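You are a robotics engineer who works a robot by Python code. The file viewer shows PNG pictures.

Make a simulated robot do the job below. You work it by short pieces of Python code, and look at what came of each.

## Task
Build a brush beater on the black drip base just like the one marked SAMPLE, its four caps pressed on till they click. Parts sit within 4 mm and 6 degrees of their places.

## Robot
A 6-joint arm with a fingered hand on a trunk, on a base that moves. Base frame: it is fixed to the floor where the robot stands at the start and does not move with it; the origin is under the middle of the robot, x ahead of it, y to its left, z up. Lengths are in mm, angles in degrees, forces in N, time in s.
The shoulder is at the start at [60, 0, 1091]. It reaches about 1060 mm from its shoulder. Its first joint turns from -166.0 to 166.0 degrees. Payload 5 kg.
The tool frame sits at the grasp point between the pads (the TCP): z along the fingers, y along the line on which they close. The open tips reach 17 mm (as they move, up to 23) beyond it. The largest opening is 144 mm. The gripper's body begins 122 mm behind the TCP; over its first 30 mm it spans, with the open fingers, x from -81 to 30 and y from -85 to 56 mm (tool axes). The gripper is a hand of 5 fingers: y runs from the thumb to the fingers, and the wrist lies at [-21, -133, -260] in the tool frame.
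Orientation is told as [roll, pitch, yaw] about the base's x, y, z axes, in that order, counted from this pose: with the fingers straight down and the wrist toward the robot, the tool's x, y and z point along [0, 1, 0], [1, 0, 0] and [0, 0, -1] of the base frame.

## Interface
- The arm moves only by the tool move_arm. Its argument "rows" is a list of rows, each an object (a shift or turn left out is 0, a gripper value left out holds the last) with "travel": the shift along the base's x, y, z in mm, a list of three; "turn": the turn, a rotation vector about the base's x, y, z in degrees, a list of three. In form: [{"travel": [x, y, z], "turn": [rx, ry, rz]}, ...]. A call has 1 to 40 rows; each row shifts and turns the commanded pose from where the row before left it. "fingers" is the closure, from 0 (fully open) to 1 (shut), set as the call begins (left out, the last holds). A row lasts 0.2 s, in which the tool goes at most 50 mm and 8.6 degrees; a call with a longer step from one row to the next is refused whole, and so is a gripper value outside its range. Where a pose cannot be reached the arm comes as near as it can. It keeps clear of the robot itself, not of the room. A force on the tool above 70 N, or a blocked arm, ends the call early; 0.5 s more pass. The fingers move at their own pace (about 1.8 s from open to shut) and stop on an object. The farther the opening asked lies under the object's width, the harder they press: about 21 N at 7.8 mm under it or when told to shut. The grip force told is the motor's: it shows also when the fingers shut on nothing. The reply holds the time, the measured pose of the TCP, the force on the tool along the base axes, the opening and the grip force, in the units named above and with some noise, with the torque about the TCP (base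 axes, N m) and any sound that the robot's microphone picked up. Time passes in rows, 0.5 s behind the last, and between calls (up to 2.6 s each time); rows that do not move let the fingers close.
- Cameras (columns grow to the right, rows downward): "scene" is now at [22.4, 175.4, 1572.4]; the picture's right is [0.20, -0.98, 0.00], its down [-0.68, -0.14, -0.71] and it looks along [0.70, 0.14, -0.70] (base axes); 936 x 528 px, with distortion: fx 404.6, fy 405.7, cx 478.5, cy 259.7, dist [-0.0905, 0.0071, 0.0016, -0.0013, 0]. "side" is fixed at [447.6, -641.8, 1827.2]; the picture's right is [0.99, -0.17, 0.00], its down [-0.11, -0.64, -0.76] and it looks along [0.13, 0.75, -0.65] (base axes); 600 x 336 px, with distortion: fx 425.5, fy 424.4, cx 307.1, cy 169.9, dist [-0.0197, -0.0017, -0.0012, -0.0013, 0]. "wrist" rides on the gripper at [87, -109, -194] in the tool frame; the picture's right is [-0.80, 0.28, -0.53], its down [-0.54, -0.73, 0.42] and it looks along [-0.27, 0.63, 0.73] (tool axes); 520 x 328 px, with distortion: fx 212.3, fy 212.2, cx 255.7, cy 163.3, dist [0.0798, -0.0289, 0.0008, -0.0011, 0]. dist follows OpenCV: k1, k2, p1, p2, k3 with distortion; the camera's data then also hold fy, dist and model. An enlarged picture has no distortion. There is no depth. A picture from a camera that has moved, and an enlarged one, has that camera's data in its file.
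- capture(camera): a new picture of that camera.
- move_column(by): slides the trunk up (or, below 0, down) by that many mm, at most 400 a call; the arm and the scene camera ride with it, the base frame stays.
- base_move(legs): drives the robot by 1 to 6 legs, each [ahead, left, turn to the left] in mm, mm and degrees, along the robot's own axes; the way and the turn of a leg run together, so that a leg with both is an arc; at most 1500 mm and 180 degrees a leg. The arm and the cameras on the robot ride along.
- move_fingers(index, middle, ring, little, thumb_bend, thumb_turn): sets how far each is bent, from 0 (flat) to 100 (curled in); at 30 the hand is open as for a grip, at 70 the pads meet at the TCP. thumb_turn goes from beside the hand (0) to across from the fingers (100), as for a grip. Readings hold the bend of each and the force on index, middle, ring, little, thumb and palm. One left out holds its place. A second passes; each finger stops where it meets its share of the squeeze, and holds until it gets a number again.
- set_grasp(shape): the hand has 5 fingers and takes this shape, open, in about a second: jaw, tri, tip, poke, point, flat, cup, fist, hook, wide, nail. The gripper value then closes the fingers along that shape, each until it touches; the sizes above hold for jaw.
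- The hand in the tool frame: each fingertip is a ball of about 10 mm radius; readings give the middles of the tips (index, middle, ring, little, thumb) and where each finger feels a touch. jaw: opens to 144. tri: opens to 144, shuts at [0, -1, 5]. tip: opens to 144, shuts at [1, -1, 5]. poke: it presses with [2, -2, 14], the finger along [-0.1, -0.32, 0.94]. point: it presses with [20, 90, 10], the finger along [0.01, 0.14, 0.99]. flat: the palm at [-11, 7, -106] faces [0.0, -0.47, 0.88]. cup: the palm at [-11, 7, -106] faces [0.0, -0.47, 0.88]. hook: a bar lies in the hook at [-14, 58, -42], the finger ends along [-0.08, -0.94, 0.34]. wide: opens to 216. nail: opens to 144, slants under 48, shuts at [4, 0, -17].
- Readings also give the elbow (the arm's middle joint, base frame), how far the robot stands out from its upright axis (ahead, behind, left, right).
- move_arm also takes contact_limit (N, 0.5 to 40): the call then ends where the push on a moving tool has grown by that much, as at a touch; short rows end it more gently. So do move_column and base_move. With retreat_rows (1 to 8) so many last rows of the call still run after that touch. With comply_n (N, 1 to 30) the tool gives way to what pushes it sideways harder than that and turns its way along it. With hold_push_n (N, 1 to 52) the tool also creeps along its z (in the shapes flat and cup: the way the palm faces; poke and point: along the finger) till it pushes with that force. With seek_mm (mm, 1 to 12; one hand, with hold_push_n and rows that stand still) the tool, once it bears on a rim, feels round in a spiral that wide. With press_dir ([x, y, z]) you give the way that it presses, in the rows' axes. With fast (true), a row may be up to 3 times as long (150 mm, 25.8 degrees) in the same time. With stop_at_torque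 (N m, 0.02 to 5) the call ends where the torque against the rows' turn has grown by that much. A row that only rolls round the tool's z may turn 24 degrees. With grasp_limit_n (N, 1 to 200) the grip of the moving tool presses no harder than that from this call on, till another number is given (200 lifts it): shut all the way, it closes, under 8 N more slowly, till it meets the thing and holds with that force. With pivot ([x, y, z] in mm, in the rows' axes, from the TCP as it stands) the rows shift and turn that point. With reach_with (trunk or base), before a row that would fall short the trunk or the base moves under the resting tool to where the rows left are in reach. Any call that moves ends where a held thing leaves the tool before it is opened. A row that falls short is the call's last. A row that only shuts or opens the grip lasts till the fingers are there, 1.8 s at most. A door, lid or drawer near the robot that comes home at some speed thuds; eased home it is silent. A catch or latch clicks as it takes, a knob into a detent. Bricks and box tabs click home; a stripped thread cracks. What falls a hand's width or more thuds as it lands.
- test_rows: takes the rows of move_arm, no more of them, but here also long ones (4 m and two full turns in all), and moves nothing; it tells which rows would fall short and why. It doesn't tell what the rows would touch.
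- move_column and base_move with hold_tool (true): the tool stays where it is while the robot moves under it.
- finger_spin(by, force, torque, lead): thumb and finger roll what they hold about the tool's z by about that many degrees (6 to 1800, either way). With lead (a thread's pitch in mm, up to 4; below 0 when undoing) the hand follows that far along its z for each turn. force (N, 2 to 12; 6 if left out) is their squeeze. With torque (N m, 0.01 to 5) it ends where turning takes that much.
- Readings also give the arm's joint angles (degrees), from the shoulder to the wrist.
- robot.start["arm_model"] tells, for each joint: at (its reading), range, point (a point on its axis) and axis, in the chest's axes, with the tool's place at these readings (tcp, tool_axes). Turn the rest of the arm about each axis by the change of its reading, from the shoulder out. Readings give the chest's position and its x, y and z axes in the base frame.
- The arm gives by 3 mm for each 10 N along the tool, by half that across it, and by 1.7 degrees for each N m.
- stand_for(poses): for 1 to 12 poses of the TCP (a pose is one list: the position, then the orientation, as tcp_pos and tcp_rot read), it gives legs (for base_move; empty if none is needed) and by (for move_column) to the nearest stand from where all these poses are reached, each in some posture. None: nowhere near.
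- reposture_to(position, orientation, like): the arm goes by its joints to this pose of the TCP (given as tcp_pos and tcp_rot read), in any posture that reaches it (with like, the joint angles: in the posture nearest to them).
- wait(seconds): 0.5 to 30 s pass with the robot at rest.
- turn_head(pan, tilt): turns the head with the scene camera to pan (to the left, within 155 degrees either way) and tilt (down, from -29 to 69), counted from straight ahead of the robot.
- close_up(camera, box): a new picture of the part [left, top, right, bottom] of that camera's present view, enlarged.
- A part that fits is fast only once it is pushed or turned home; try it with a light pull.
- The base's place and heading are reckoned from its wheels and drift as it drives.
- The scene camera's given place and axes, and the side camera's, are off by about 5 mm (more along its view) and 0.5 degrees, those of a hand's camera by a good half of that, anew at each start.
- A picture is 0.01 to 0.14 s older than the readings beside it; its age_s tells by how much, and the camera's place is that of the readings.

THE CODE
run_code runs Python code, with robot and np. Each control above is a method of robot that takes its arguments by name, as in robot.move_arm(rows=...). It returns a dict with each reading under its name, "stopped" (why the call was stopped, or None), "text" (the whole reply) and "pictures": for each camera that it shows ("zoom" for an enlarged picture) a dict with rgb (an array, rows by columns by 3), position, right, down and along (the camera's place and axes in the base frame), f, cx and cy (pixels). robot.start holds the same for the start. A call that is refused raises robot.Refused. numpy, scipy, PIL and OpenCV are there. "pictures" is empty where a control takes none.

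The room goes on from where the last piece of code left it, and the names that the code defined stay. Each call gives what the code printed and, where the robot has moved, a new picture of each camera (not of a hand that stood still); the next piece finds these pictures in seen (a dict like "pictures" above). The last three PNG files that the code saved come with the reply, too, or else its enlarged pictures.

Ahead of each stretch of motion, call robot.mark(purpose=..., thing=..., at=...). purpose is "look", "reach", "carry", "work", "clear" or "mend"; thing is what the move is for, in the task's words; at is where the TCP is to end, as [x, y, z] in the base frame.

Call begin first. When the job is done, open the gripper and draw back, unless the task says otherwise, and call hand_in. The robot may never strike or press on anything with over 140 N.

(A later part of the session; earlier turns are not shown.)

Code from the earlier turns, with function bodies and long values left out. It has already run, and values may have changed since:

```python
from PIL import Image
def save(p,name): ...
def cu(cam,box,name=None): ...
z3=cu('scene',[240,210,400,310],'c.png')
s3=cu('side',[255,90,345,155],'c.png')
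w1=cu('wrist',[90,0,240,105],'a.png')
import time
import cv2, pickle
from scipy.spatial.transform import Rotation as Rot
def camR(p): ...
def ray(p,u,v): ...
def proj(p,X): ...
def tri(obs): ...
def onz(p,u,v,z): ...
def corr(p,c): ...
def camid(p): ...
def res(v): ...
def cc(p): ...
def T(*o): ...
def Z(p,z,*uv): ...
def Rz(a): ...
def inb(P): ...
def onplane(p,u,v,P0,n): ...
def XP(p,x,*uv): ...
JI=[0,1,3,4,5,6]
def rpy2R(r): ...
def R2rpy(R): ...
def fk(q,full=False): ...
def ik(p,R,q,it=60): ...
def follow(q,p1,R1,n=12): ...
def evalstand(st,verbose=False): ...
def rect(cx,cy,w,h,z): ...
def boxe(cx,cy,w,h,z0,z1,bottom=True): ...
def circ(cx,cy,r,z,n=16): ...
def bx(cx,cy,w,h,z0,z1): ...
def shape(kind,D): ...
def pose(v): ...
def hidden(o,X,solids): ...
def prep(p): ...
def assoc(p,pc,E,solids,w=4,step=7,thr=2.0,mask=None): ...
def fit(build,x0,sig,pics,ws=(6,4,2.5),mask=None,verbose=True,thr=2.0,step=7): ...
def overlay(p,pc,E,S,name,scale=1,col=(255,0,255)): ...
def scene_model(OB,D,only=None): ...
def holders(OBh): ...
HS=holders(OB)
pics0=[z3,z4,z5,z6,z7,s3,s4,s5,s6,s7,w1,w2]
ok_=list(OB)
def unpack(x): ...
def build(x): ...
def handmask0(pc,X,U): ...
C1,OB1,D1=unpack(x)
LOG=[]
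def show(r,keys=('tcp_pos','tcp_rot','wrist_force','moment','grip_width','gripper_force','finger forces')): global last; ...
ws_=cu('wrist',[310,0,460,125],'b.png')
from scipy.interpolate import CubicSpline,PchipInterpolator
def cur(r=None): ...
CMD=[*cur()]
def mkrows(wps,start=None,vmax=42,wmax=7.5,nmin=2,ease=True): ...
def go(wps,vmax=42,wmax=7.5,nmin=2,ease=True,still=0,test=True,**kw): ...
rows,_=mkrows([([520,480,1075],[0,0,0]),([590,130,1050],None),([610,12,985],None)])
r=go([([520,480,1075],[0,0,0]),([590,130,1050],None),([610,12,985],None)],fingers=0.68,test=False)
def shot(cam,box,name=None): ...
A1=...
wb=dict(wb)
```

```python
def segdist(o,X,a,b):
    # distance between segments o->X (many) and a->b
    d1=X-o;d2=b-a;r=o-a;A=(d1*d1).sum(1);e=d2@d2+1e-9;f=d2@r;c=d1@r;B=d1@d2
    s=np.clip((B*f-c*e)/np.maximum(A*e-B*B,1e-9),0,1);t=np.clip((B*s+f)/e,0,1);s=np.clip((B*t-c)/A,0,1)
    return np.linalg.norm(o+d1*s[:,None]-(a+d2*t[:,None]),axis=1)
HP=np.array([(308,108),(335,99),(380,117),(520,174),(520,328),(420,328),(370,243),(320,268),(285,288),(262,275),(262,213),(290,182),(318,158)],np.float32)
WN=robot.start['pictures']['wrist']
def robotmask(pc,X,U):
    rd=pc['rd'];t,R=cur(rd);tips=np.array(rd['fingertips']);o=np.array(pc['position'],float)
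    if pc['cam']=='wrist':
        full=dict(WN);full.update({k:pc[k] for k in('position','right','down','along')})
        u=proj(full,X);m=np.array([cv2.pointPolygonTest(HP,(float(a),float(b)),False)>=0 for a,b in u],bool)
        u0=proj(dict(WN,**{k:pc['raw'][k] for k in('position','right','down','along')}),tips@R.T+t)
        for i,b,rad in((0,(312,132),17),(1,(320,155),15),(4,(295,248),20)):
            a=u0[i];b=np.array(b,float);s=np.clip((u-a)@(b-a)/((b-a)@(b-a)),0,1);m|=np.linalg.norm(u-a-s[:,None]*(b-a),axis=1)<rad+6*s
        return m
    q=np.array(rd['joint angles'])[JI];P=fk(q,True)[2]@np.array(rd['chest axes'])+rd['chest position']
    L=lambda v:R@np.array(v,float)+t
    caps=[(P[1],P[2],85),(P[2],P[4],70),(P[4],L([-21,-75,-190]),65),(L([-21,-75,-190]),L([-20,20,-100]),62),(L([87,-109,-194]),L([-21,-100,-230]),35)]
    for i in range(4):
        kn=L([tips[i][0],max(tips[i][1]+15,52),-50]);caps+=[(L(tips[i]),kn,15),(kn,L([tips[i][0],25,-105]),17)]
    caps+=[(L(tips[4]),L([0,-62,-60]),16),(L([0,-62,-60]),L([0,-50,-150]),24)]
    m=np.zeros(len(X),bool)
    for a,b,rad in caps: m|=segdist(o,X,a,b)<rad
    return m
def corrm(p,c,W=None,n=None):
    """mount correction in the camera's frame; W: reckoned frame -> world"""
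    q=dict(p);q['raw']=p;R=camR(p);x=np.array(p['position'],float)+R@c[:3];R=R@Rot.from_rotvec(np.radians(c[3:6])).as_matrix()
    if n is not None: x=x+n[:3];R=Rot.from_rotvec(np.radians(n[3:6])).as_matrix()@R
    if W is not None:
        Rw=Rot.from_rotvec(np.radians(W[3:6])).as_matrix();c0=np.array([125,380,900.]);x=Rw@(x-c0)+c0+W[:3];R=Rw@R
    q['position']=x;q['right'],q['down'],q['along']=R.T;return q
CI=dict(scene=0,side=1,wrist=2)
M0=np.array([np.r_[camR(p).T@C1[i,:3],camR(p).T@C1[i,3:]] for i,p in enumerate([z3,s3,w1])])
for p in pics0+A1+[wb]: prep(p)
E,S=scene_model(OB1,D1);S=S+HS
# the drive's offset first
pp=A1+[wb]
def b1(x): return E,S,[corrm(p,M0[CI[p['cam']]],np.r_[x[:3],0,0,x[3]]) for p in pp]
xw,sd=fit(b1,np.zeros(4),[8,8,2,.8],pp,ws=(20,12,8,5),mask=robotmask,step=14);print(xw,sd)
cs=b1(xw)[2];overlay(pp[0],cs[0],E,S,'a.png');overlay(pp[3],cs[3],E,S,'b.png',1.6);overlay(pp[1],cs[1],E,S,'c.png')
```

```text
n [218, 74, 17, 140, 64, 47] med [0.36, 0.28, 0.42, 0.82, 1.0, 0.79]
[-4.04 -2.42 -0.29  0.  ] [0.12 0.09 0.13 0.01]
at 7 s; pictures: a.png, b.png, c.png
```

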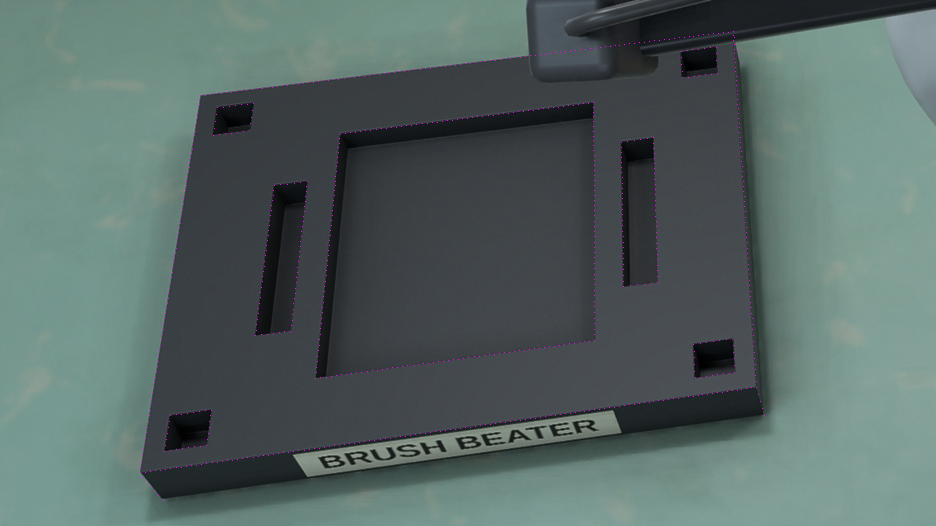

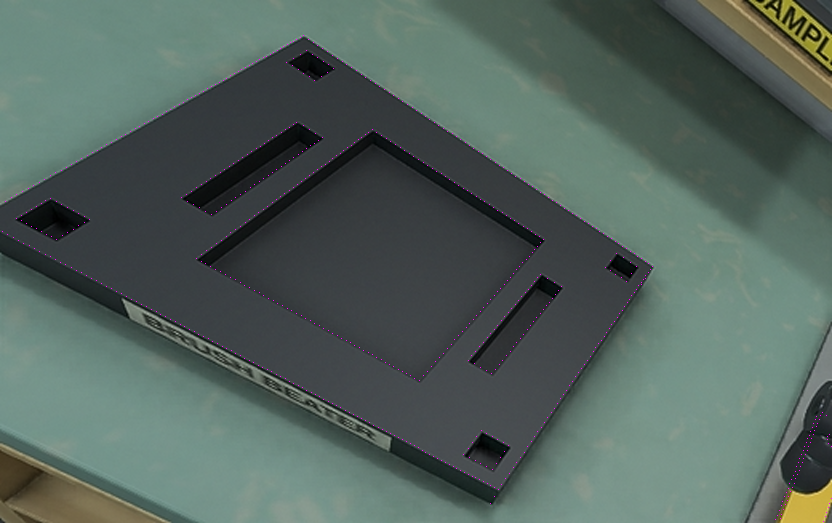

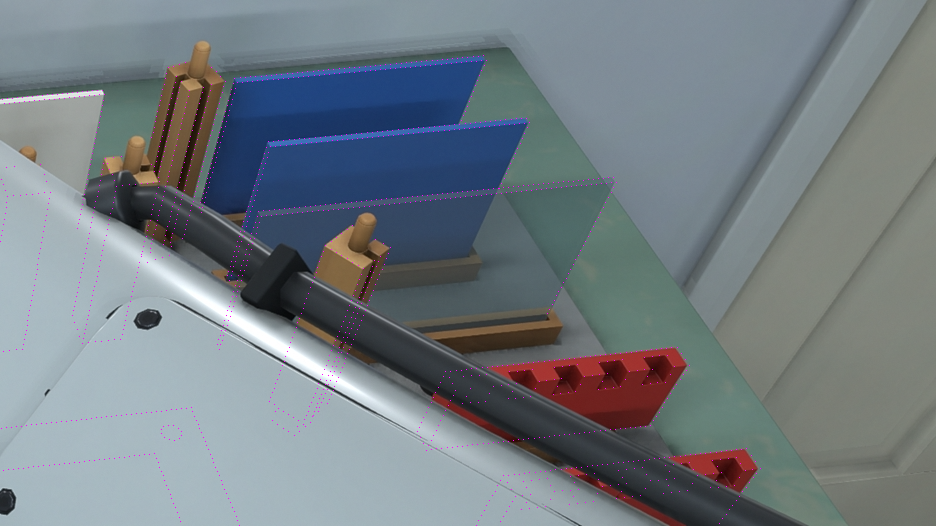

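```python
def go(wps,vmax=42,wmax=7.5,nmin=2,ease=True,still=0,dry=False,**kw):
    rows,end=mkrows(wps,None,vmax,wmax,nmin,ease);rows+=[dict(travel=[0,0,0])]*still
    t=robot.test_rows(rows=rows)['text']
    if dry: print(len(rows),t);return
    if 'fall short' in t.split('\n')[0] and not t.startswith('no'): raise RuntimeError(t)
    r=show(robot.move_arm(rows=rows,**kw))
    CMD[:]=list(end) if (r['stopped'] is None and 'out of reach' not in r['text']) else list(cur(r))
    print('   cmd',CMD[0],R2rpy(CMD[1]),'err',cur(r)[0]-CMD[0],'rows',len(rows))
    return r
wp=[([615,380,1075],[0,0,0]),([622,150,1050],None),([614.5,13,980],None)]
go(wp,dry=True)
r=go(wp);print(r['fingertips'],r['bend'],r['joint angles'])
```

```text
15 every row is in reach
fingertips at the last pose, as now bent (base frame): [[647.0, 25.0, 974.0], [647.0, 0.0, 975.0], [603.0, -22.0, 1058.0], [602.0, -39.0, 1068.0], [580.0, 13.0, 975.0]]
t 11.2 stop: None tcp_pos=[612.7, 11.5, 978.6] tcp_rot=[0.1, -0.1, -0.3] wrist_force=[-0.4, 0.1, 0.1] moment=[0.01, 0.02, -0.01] grip_width=47.2 gripper_force=0.0 finger forces=[0.1, 0.1, 0.0, 0.0, 0.0, 0.0]
   >> ["joints allow a turn about the tool's z of: [30.0, -80.0]"]
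   cmd [614.5  13.  980. ] [0. 0. 0.] err [-1.8 -1.5 -1.4] rows 15
[[11.1, 32.8, 5.9], [-12.4, 33.1, 5.3], [-34.7, -10.6, -78.4], [-51.9, -10.5, -87.4], [-0.4, -33.8, 4.2]] [57.0, 57.0, 95.0, 96.0, 56.0, 100.0] [53.2, 13.1, 0.0, 109.4, 32.5, 49.4, -96.0]
at 11 s; pictures: scene, wrist, side
```

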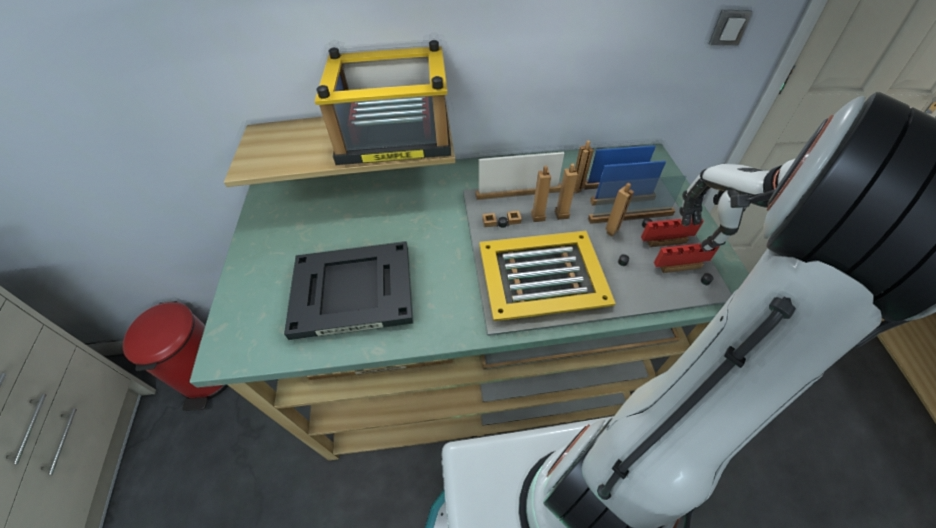

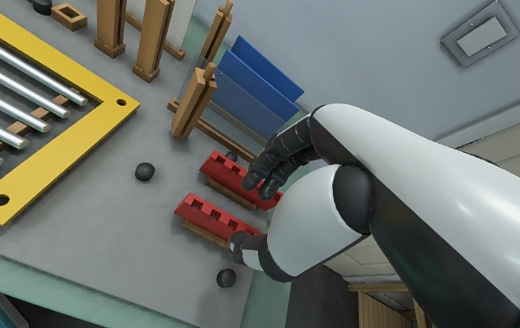

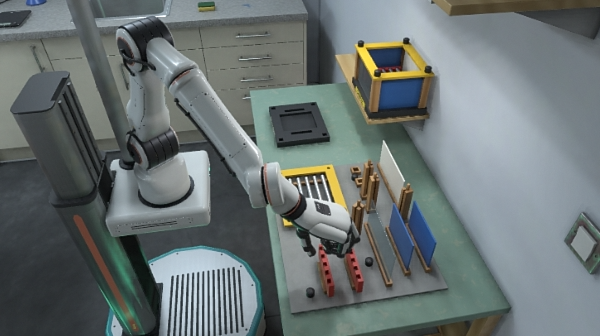

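```python
A2=[shot('scene',[275,235,431,345]),shot('scene',[470,222,626,325],'a.png'),shot('scene',[470,135,626,240]),shot('scene',[600,160,780,290],'b.png'),
    shot('wrist',[0,20,150,230]),shot('wrist',[80,0,310,150]),shot('wrist',[160,140,300,280],'c.png')]
p=A2[4];t,R=cur(p['rd']);print((p['position']-t)@R,np.degrees(Rot.from_matrix(R.T@camR(p)).as_rotvec()))
```

```text
[  88.06 -110.52 -193.14] [-35.2   46.17 142.06]
at 11 s; pictures: a.png, b.png, c.png
```

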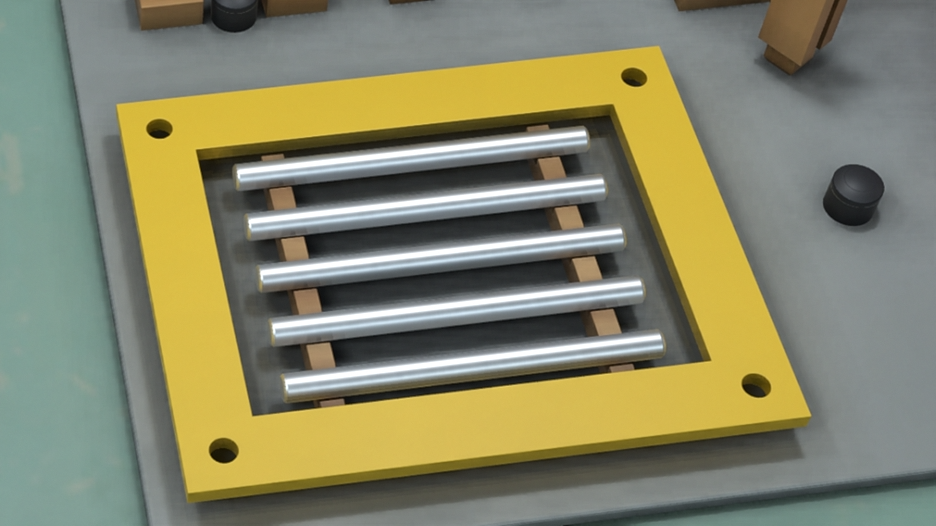

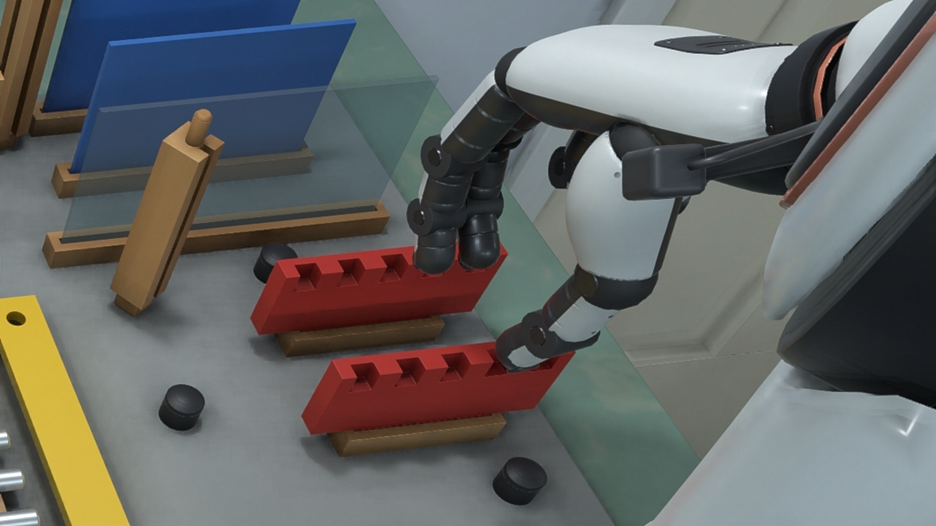

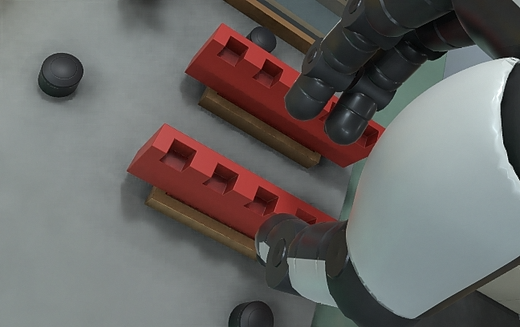

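```python
allp=pics0+A1+[wb]+A2
for p in allp: prep(p)
shots=sorted({(p['shot']) for p in allp if p['moved']})
OBc=OB1;Dc=dict(D1)
def unpack2(x):
    M=x[:18].reshape(3,6);W=np.r_[x[18:21],0,0,x[21]];i=22;o={}
    for k in ok_:
        v=list(OBc[k][1]);v[0],v[1],v[2],v[5]=x[i:i+4];i+=4;o[k]=(OBc[k][0],v)
    N=x[i:].reshape(-1,6);return M,W,o,N
_cache={}
def smodel(o,d):
    E=[];S=[]
    for k,(kind,v) in o.items():
        if kind not in _cache: _cache[kind]=shape(kind,d)
        e,s=_cache[kind];t,R=pose(v);S.append((t,R,s));E.append(e@R.T+t)
    return np.concatenate(E),S
def mask2(pc,X,U):
    return robotmask(pc,X,U) if pc['moved'] else handmask0(pc,X,U)
def b2(x):
    M,W,o,N=unpack2(x);E,S=smodel(o,Dc)
    return E,S+HS,[corrm(p,M[CI[p['cam']]],W if p['moved'] else None,N[shots.index(p['shot'])] if p['moved'] and p['cam']=='wrist' else None) for p in allp]
x0=np.r_[M0.ravel(),xw,np.concatenate([[OBc[k][1][i] for i in(0,1,2,5)] for k in ok_]),np.zeros(6*len(shots))]
sig=np.r_[[5,5,5,.5,.5,.5]*2,[2.5]*3,[.3]*3,[8,8,.3,.8],[2,2,2,3]*len(ok_),([.05]*3+[.01]*3)*len(shots)]
t0=time.time();x2,sd=fit(b2,x0,sig,allp,ws=(6,4,2.5),mask=mask2,step=12);print(time.time()-t0)
M2,W2,OB2,N2=unpack2(x2);print(M2,W2,N2,sd[:22],sep='\n')
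for k in OB2: print(k,np.array(OB2[k][1]))
```

```text
n [279, 712, 677, 313, 356, 160, 276, 417, 200, 422, 152, 140, 255, 84, 24, 164, 74, 54, 323, 440, 620, 392, 395, 434, 84] med [0.14, 0.26, 0.17, 0.16, 0.11, 0.14, 0.08, 0.18, 0.21, 0.12, 0.22, 0.33, 0.25, 0.23, 0.13, 0.37, 0.37, 0.15, 0.11, 0.13, 0.16, 0.21, 0.13, 0.12, 0.16]
24.206453800201416
[[-7.74 -1.67 -5.01  0.21 -0.01  0.3 ]
 [-3.08  1.5   2.34 -0.15  0.17  0.14]
 [-3.6  -2.49  0.74 -0.33  0.2   0.29]]
[-3.58 -2.77 -0.09  0.    0.   -0.01]
[[-0.    0.01 -0.    0.    0.    0.  ]
 [-0.   -0.03 -0.02 -0.01  0.01  0.  ]
 [ 0.01  0.02 -0.    0.01  0.    0.  ]]
[0.57 0.51 0.48 0.02 0.02 0.01 0.73 0.69 0.67 0.02 0.03 0.03 0.55 0.47 0.48 0.02 0.02 0.02 0.16 0.15 0.09 0.01]
base [650.66 732.66 875.17   0.     0.     1.07]
frame [624.82 322.84 877.24   0.     0.    -0.12]
p1 [799.63 292.53 992.95   0.     0.    -0.09]
p2 [799.51 232.45 992.91   0.     0.    -0.16]
p3 [878.02 170.89 991.76   0.     0.   194.2 ]
p4 [723.67 132.73 992.05   0.     0.   -56.08]
r1 [609.15   7.95 923.32   0.     0.    -0.13]
r2 [684.06   7.82 923.24   0.     0.    -0.16]
white [889.89 322.49 975.97   0.     0.    -0.15]
clear [772.66  62.64 976.25   0.     0.    -0.13]
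b1 [829.35  62.66 976.16   0.     0.    -0.13]
b2 [889.66  62.3  975.82   0.     0.     0.04]
at 11 s; pictures: none, as the robot has not moved
```

```python
Mc,Wc=M2.copy(),W2.copy()
def cam(p): return corrm(p,Mc[CI[p['cam']]],Wc if (p['moved'] and p['cam']!='side') else None)
def w2b(X):
    Rw=Rot.from_rotvec(np.radians(Wc[3:])).as_matrix();c0=np.array([125,380,900.]);return (np.array(X,float)-Wc[:3]-c0)@Rw+c0
def b2w(X):
    Rw=Rot.from_rotvec(np.radians(Wc[3:])).as_matrix();c0=np.array([125,380,900.]);return (np.array(X,float)-c0)@Rw.T+c0+Wc[:3]
CT=[]  # camera-in-tool samples
def addct(p,rd):
    t,R=cur(rd);CT.append(np.r_[(p['position']-t)@R,np.degrees(Rot.from_matrix(R.T@camR(p)).as_rotvec())])
for p in [w1,wb,A1[3],A2[4]]: addct(p,p['rd'])
def toolpose(p):
    m=np.mean(CT,0);R=camR(p)@Rot.from_rotvec(np.radians(m[3:])).as_matrix().T;return np.array(p['position'])-R@m[:3],R
t,R=toolpose(A2[6]);print(t,R2rpy(R))
tipsW=b2w(np.array(last['fingertips'])@R.T+t)
hs=shot('side',[290,200,380,270]);hw=shot('wrist',[215,150,302,270]);hc=shot('scene',[665,190,745,260])
def drawtips(p,name,scale=1.5,r=10,tips=None):
    pc=cam(p);im=cv2.resize(np.asarray(p['rgb']).astype(np.uint8),None,fx=scale,fy=scale,interpolation=cv2.INTER_CUBIC)
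    im=(255*(im/255.)**.6).astype(np.uint8)
    for X in (tipsW if tips is None else tips):
        d=X-pc['position'];d/=np.linalg.norm(d);a=np.cross(d,[0,0,1]);a/=np.linalg.norm(a);b=np.cross(d,a);th=np.linspace(0,6.28,40)[:,None]
        for u,v in (proj(pc,X+r*(np.cos(th)*a+np.sin(th)*b))+.5)*scale-.5: cv2.circle(im,(int(round(u)),int(round(v))),1,(0,255,0),-1)
    Image.fromarray(im).save(name)
drawtips(hs,'a.png');drawtips(hw,'b.png',1.8);drawtips(hc,'c.png',1)
```

```text
[611.59  11.82 978.86] [-0.   -0.25 -0.26]
at 11 s; pictures: a.png, b.png, c.png
```

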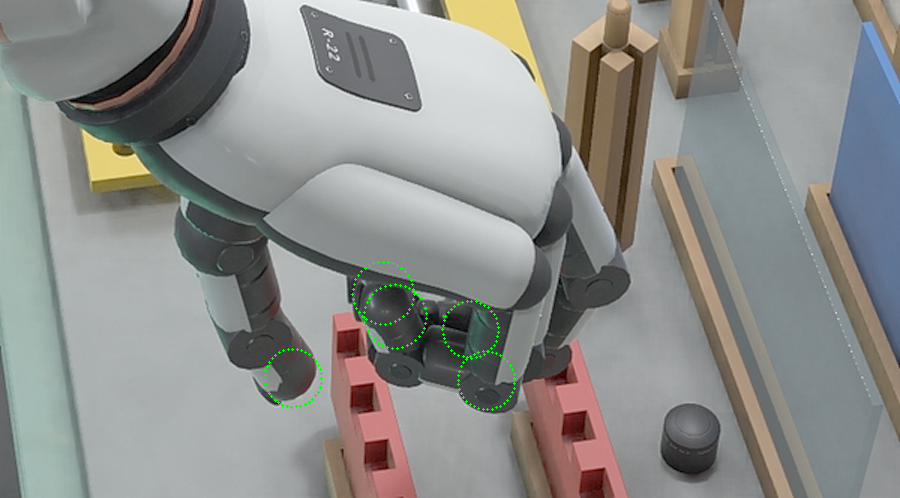

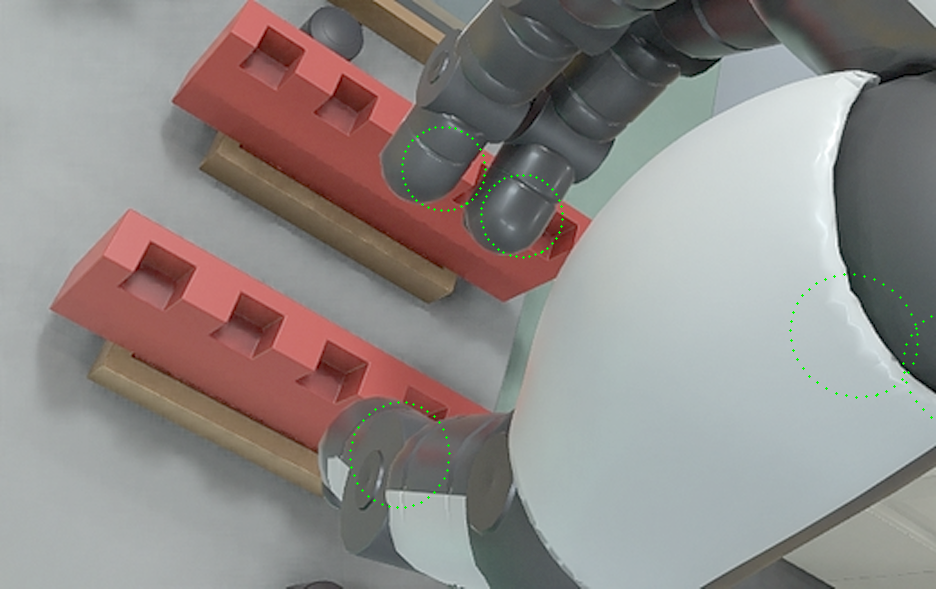

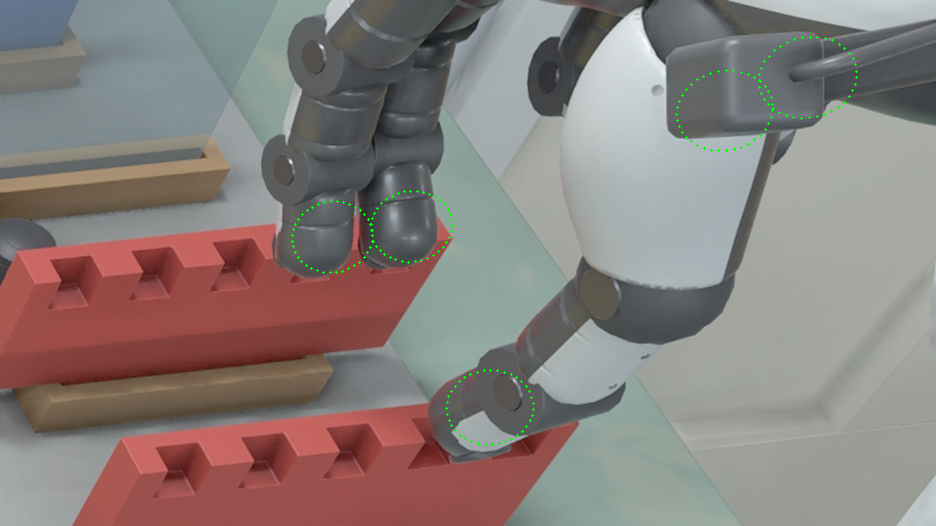

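```python
g=np.array([-1.5,3.3,0])
Wc[:3]+=g;Mc[2,:3]-=camR(A2[6]).T@g;Mc[0,:3]-=camR(A2[0]).T@g
TP=[]
def sync(r=None,setcmd=True):
    """low-noise tool pose from the hand camera's place"""
    r=r or last;p=r['pictures'].get('wrist') if r.get('pictures') else None
    if p is None: p=robot.capture(camera='wrist')['pictures']['wrist']
    if not any(r is q for q in TP): addct(p,r);TP.append(r)
    t,R=toolpose(p)
    if setcmd: CMD[:]=[t,R]
    return t,R
TP.append(last);sync()
tg=w2b([609.15,7.95,905]);print(tg)
robot.mark(purpose='reach',thing='red rack',at=tg.tolist())
r=go([(tg+[0,0,35],[0,0,-.1]),(tg,None)],vmax=25)
t,R=sync(setcmd=False);print(t,R2rpy(R))
r=show(robot.move_arm(rows=[dict(travel=[0,0,0])]*2,fingers=1.0));print(r['fingertips'],r['bend'])
t,R=sync(setcmd=False);print(t,R2rpy(R))
hw=shot('wrist',[170,150,310,280],'a.png');hc=shot('scene',[640,200,740,290],'b.png')
```

```text
[614.28   7.47 905.09]
t 12.6 stop: None tcp_pos=[616.0, 7.4, 905.5] tcp_rot=[-0.2, 0.0, -0.2] wrist_force=[0.5, -0.5, 0.5] moment=[-0.03, 0.01, 0.0] grip_width=47.2 gripper_force=0.0 finger forces=[0.0, 0.1, 0.0, 0.0, 0.0, 0.0]
   >> ["joints allow a turn about the tool's z of: [30.0, -80.0]"]
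   cmd [614.28   7.47 905.09] [ 0.   0.  -0.1] err [ 1.72 -0.07  0.41] rows 5
[615.17   8.31 905.52] [-0.23  0.14 -0.2 ]
t 14.5 stop: None tcp_pos=[616.3, 7.3, 905.4] tcp_rot=[-0.2, 0.0, -0.3] wrist_force=[1.0, 0.7, 0.2] moment=[0.01, -0.04, -0.05] grip_width=7.7 gripper_force=20.4 finger forces=[11.6, 8.7, 0.1, 0.0, 19.4, 0.0]
   >> ['mean force: [0.28, 0.2, 0.19]', 'touch: [[12.3, 4.8, 5.5], [-12.7, 4.8, 4.9], -, -, [0.0, -9.3, 3.7]]', "joints allow a turn about the tool's z of: [30.0, -80.0]"]
[[11.3, 12.4, 6.3], [-13.1, 13.6, 5.3], [-35.1, -9.7, -83.7], [-50.7, -10.3, -93.2], [0.2, -17.2, 4.3]] [68.0, 69.0, 98.0, 99.0, 67.0, 100.0]
[615.66   8.1  905.38] [-0.22  0.08 -0.25]
at 15 s; pictures: scene, wrist, side, a.png, b.png
```

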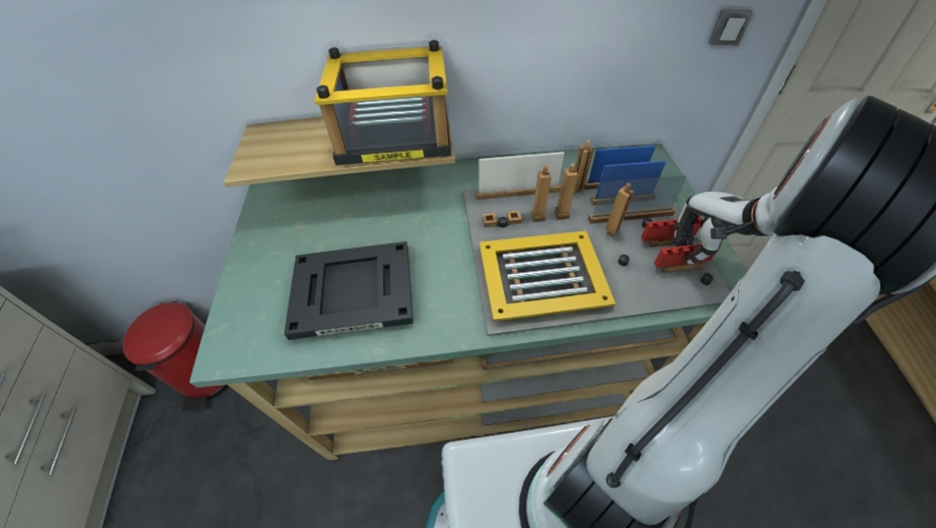

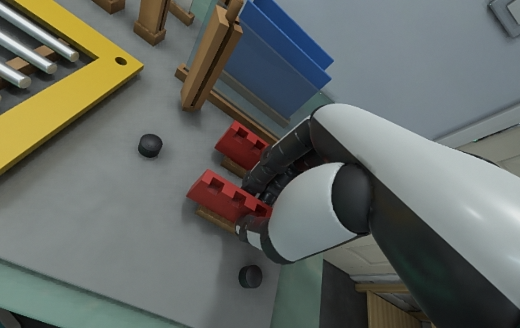

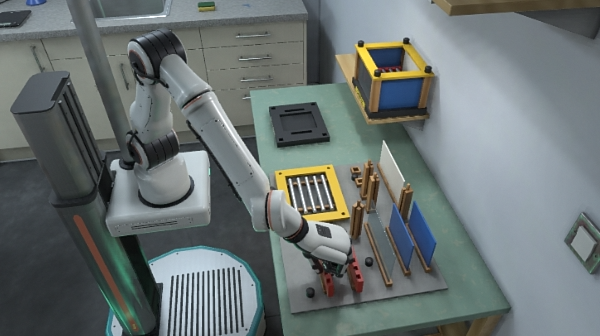

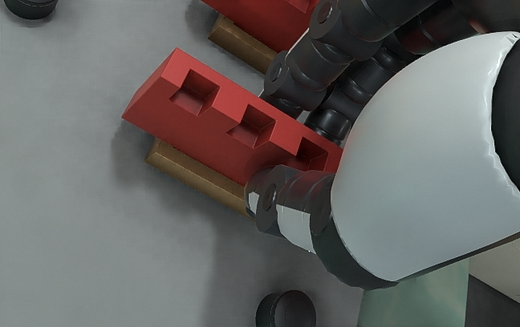

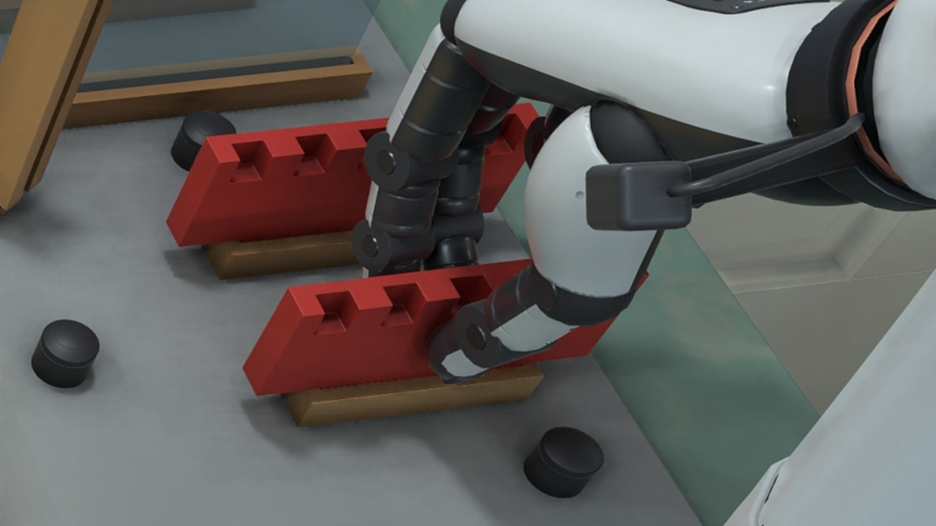

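```python
sync()
def bpt(x,y,z=0):
    t,R=pose(OB2['base'][1]);return t+R@np.array([x,y,z],float)
byaw=OB2['base'][1][5]
p0=CMD[0].copy();tg=w2b(bpt(0,78+1.5,0))+[0,0,47.3+13];print(tg)
robot.mark(purpose='carry',thing='red rack',at=tg.tolist())
wp=[(p0+[0,0,12],None),(p0+[0,0,34],None),([612,150,975],[0,0,3]),([640,480,985],[0,0,50]),(tg+[0,-25,25],[0,0,90+byaw]),(tg,[0,0,90+byaw])]
r=go(wp,still=1);print(r['fingertips'],r['joint angles'])
t,R=sync(setcmd=False);print(t,R2rpy(R))
```

```text
[654.21 811.67 935.56]
t 20.4 stop: None tcp_pos=[654.1, 812.1, 936.2] tcp_rot=[0.1, -0.2, 91.4] wrist_force=[0.2, 0.1, -0.2] moment=[0.0, -0.02, 0.02] grip_width=7.6 gripper_force=21.0 finger forces=[11.6, 9.3, 0.0, 0.0, 20.9, 0.0]
   >> ['touch: [[12.0, 4.5, 6.2], [-12.0, 6.2, 5.1], -, -, [0.9, -9.3, 4.3]]', "joints allow a turn about the tool's z of: [30.0, -70.0]"]
   cmd [654.21 811.67 935.56] [ 0.    0.   91.07] err [-0.11  0.43  0.64] rows 24
[[12.3, 11.5, 6.2], [-12.2, 12.8, 4.5], [-35.9, -5.5, -92.8], [-53.6, -7.7, -100.5], [0.2, -17.2, 4.3]] [-30.7, 29.0, 0.0, 93.0, 31.0, 55.5, -103.8]
[654.69 810.92 936.94] [ 0.19 -0.29 91.21]
at 20 s; pictures: scene, wrist, side
```

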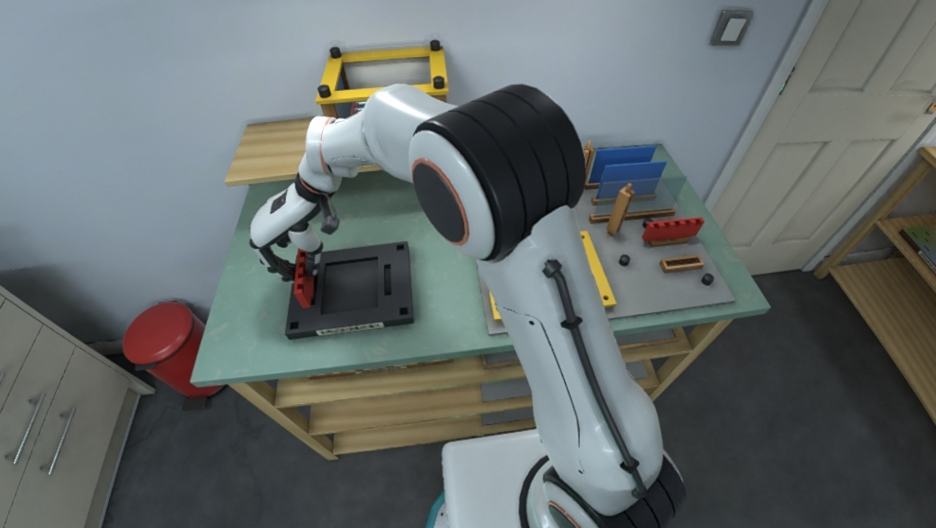

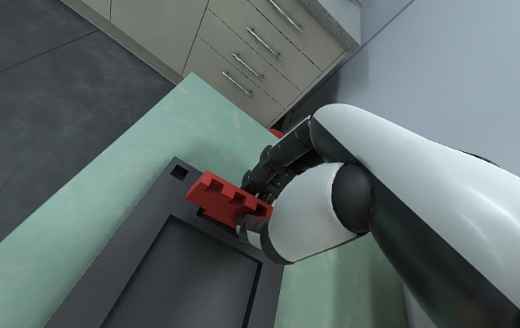

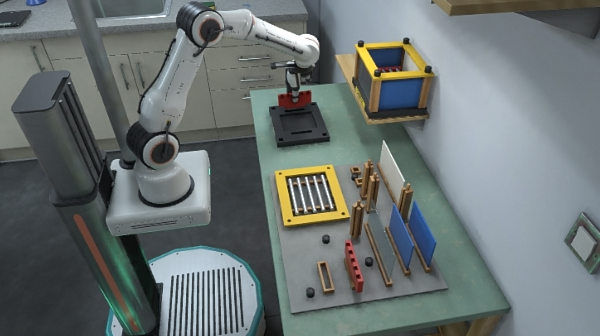

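```python
def boxaround(camname,X,pad=6,minw=None):
    p=dict(seen_now[camname]);p.update(cam=camname,moved=True);u=proj(cam(p),X);H,W=p['rgb'].shape[:2]
    l,t=u.min(0)-pad;r_,b=u.max(0)+pad
    return [int(max(0,l)),int(max(0,t)),int(min(W,r_+1)),int(min(H,b+1))]
seen_now=last['pictures']
A3=[shot('scene',[270,225,426,345]),shot('scene',[265,240,345,320],'a.png'),shot('side',[255,80,355,150],'b.png'),shot('wrist',[150,145,280,260],'c.png'),shot('wrist',[40,150,300,328])]
def shape2(kind,d):
    e,s=shape(kind,d)
    if kind=='rack':
        H=-d['rh'];t=d['rt'];l=d['rtl'];h=d['rth']
        e=np.concatenate([e,np.array(rect(0,0,t,l,H-h)+[[[a*t/2,b*l/2,H],[a*t/2,b*l/2,H-h]] for a in(-1,1) for b in(-1,1)],float)])
    return e,s
def measure(kind,v0,pics,static,free=None,ws=(10,6,4,2.5),sg=(3,3,3,3,3,3),camsg=(1.5,.15),show_=(0,1,2),extraS=(),thr=2.0):
    """fit a part's pose (world) and, per camera, a small offset from the static parts"""
    Es,Ss=smodel(static,Dc);e,s=shape2(kind,Dc);cs=sorted({p['cam'] for p in pics})
    def b(x):
        t,R=pose(x[:6])
        return np.concatenate([Es,e@R.T+t]),Ss+list(extraS)+[(t,R,s)],[corrm(p,Mc[CI[p['cam']]],Wc if p['cam']!='side' else None,x[6+6*cs.index(p['cam']):][:6]) for p in pics]
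    x,sd=fit(b,np.r_[v0,np.zeros(6*len(cs))],np.r_[sg,([camsg[0]]*3+[camsg[1]]*3)*len(cs)],pics,ws=ws,mask=robotmask,thr=thr)
    print('pose',x[:6],'sd',sd[:6]);print({c:x[6+6*i:][:6] for i,c in enumerate(cs)})
    E,S,cams=b(x)
    for j,n in zip(show_,'abc'):
        if j is not None: overlay(pics[j],cams[j],E,S,n+'.png',936/pics[j]['rgb'].shape[1])
    return x[:6]
def inbase(X):
    t,R=pose(OB2['base'][1]);return (np.array(X,float)-t)@R
t,R=sync(setcmd=False)
v0=np.r_[b2w(t+R@[0,-2.2,-18]),0,0,91.2]
vr=measure('rack',v0,A3,{'base':OB2['base']},show_=(1,2,3),camsg=(3,.15))
tr,Rr=pose(vr);print('tongue bottom in base',inbase(tr+Rr@[0,0,-65.4]),'top',inbase(tr),'in tool',(w2b(tr)-t)@R)
```

```text
n [532, 439, 325, 247, 240] med [0.19, 0.17, 0.15, 0.24, 0.09]
pose [651.54 811.44 954.24  -0.26  -0.03  94.04] sd [0.12 0.12 0.18 0.1  0.1  0.07]
{'scene': array([ 0.77, -1.5 ,  0.46,  0.09,  0.06,  0.05]), 'side': array([ 0.35,  0.64, -0.71,  0.01,  0.01, -0.01]), 'wrist': array([ 2.51,  1.76, -0.97,  0.08, -0.01,  0.13])}
tongue bottom in base [ 2.64 78.8  13.67] top [ 2.35 78.75 79.07] in tool [ -1.82   0.09 -17.4 ]
at 20 s; pictures: a.png, b.png, c.png
```

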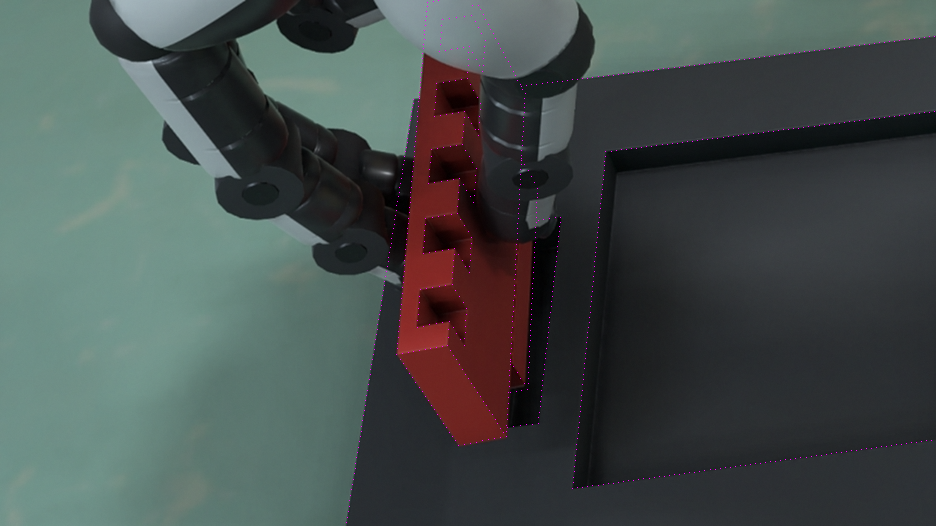

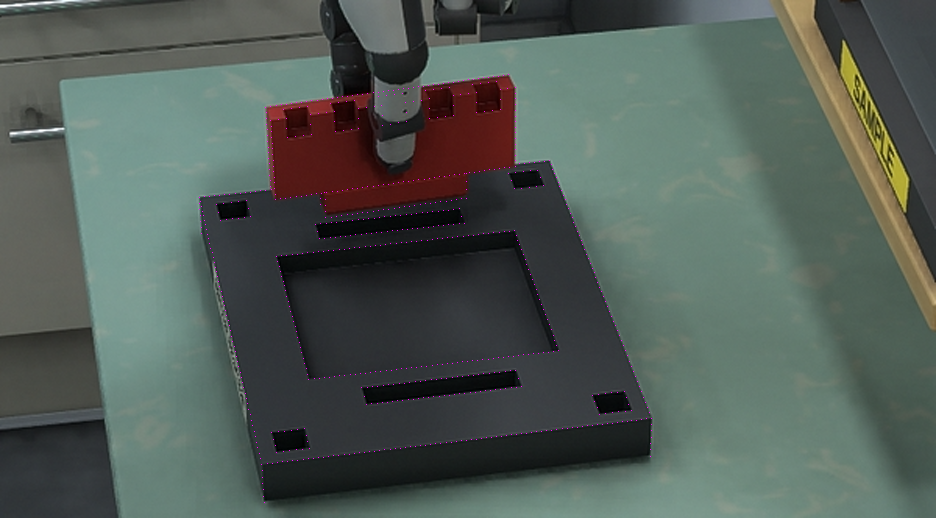

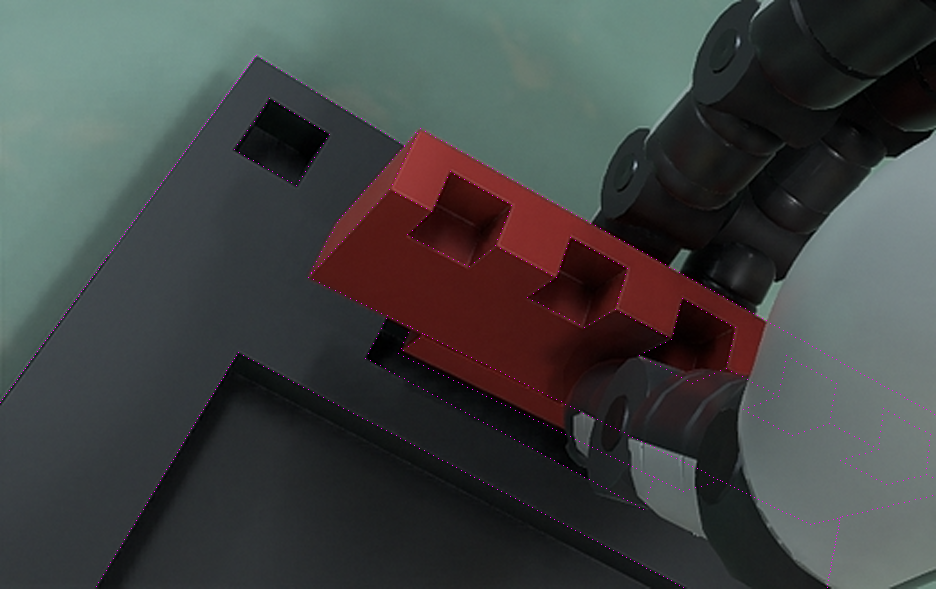

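```python
def toolfor(v,vt):
    """tool pose that takes the held part from world pose v to world pose vt"""
    t,R=sync(setcmd=False);a,Ra=pose(v);b,Rb=pose(vt);dR=Rb@Ra.T
    return w2b(b)+dR@(t-w2b(a)),dR@R
vt=np.r_[bpt(0,78,65.4+2.5),0,0,90+byaw]
sync();p1_,R1_=toolfor(vr,vt)
r=go([(p1_,R1_)],vmax=6,wmax=2,still=1)
def look_rack(v0,boxes,**kw):
    pics=[shot(c,b) for c,b in boxes];v=measure('rack',v0,pics,{'base':OB2['base']},camsg=(3,.15),**kw)
    tr,Rr=pose(v);print('tongue bottom in base',inbase(tr+Rr@[0,0,-65.4]),'yaw',v[5]-byaw);return v,pics
BX=[('scene',[270,225,426,345]),('scene',[265,240,345,320]),('side',[255,80,355,150]),('wrist',[150,145,280,260]),('wrist',[40,150,300,328])]
vr,A4=look_rack(vt,BX,show_=(1,None,3),ws=(6,4,2.5))
```

```text
t 21.1 stop: None tcp_pos=[651.6, 809.6, 924.5] tcp_rot=[0.3, -0.2, 88.6] wrist_force=[0.2, 0.0, -0.4] moment=[-0.02, 0.04, 0.0] grip_width=7.3 gripper_force=21.4 finger forces=[11.8, 8.2, 0.1, 0.1, 19.9, 0.1]
   >> ['touch: [[12.3, 5.7, 6.7], [-12.0, 6.8, 4.5], -, -, [0.5, -8.7, 3.9]]', "joints allow a turn about the tool's z of: [30.0, -70.0]"]
   cmd [652.28 810.21 925.77] [ 0.45 -0.25 88.25] err [-0.68 -0.61 -1.27] rows 3
n [501, 389, 308, 238, 219] med [0.21, 0.23, 0.17, 0.27, 0.12]
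pose [649.8  810.2  942.4   -0.24  -0.03  90.21] sd [0.11 0.12 0.19 0.11 0.1  0.08]
{'scene': array([ 0.67, -1.4 ,  0.31,  0.08,  0.05,  0.05]), 'side': array([ 0.4 ,  0.68, -0.95,  0.02,  0.01, -0.01]), 'wrist': array([ 2.46,  0.03, -0.86,  0.14, -0.01,  0.11])}
tongue bottom in base [ 0.86 77.58  1.83] yaw 89.1335731157171
at 21 s; pictures: scene, wrist, side, a.png, c.png
```

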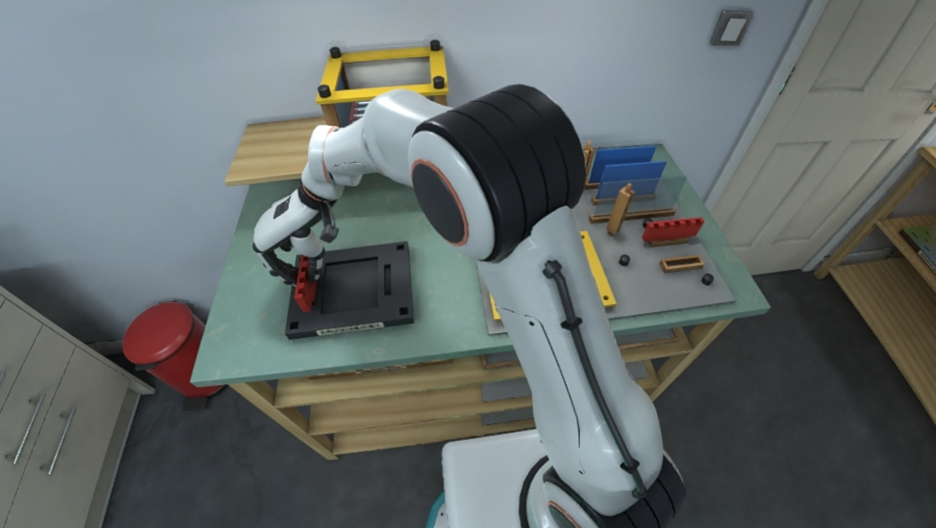

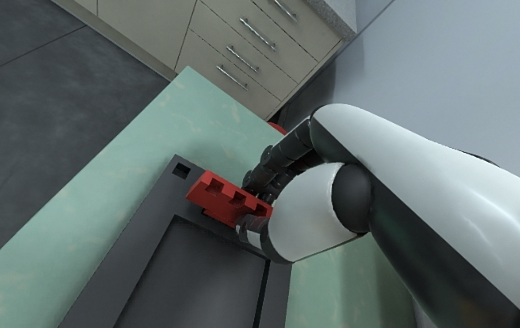

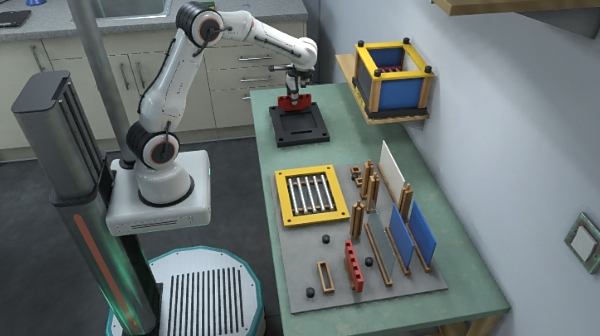

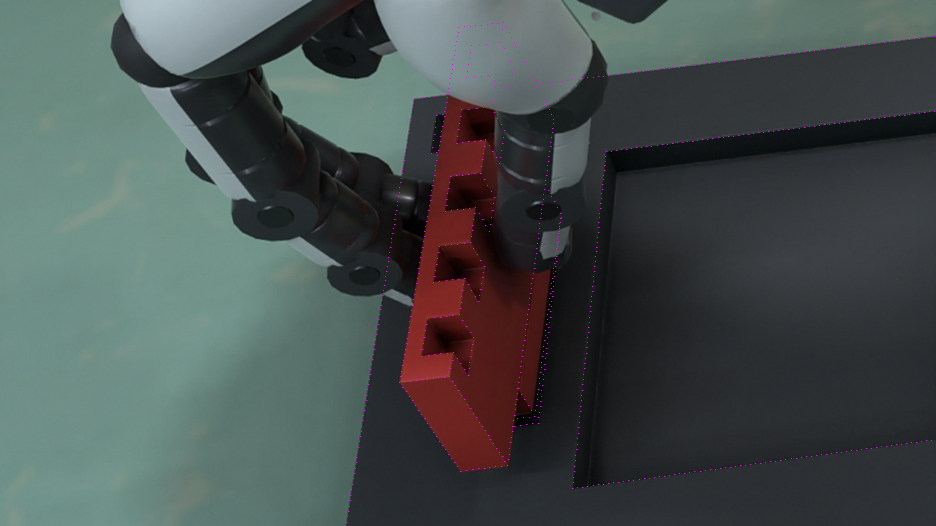

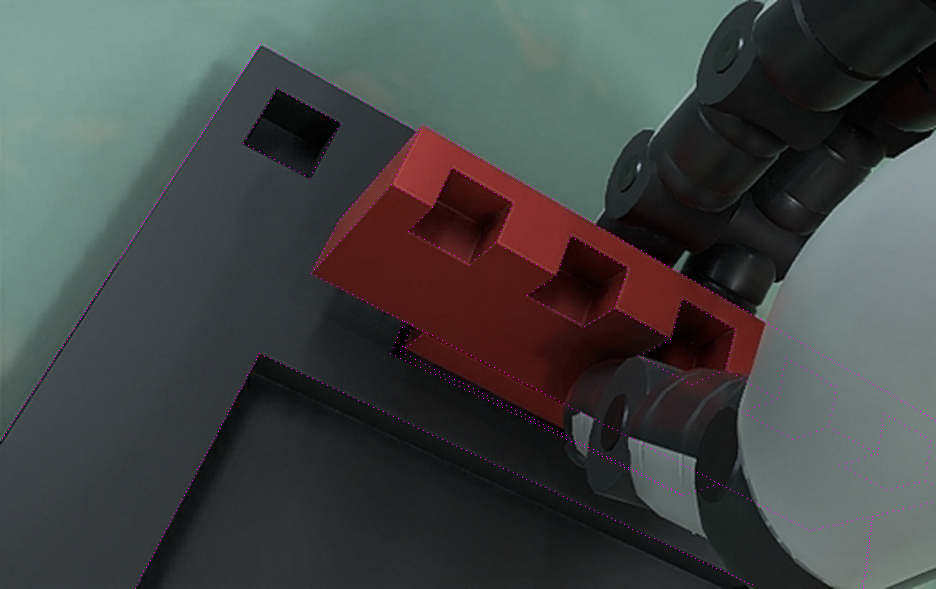

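```python
vt=np.r_[bpt(0,78,65.4+1.2),0,0,90+byaw]
sync();p1_,R1_=toolfor(vr,vt)
robot.mark(purpose='carry',thing='red rack',at=(p1_-[0,0,17.5]).tolist())
rows,_=mkrows([(p1_,R1_)],nmin=2);rows+=[dict(travel=[0,0,-1.5])]*2+[dict(travel=[0,0,-3])]*5+[dict(travel=[0,0,-1])]*2
r=show(robot.move_arm(rows=rows,contact_limit=5));print(r['fingertips'],sync(setcmd=False)[0])
```

```text
t 24.0 stop: stopped in row 11: the force on the tool changed by as much as was asked; the commanded pose now lies on the row's line, as far along as the tool got tcp_pos=[652.8, 811.6, 906.8] tcp_rot=[0.4, -0.1, 89.2] wrist_force=[0.5, 0.4, 0.5] moment=[0.0, 0.01, 0.0] grip_width=7.3 gripper_force=20.3 finger forces=[11.8, 8.4, 0.0, 0.0, 20.6, 0.0]
   >> ['touch: [[11.5, 5.3, 6.8], [-11.9, 5.8, 4.5], -, -, [0.3, -9.1, 3.6]]', "joints allow a turn about the tool's z of: [30.0, -70.0]", "stopped in row 11: the force on the tool changed by as much as was asked; the commanded pose now lies on the row's line, as far along as the tool got"]
[[11.8, 11.4, 6.2], [-12.2, 12.8, 4.5], [-35.9, -5.5, -92.8], [-53.6, -7.7, -100.5], [0.2, -17.2, 4.3]] [653.72 812.16 907.95]
at 24 s; pictures: scene, wrist, side
```

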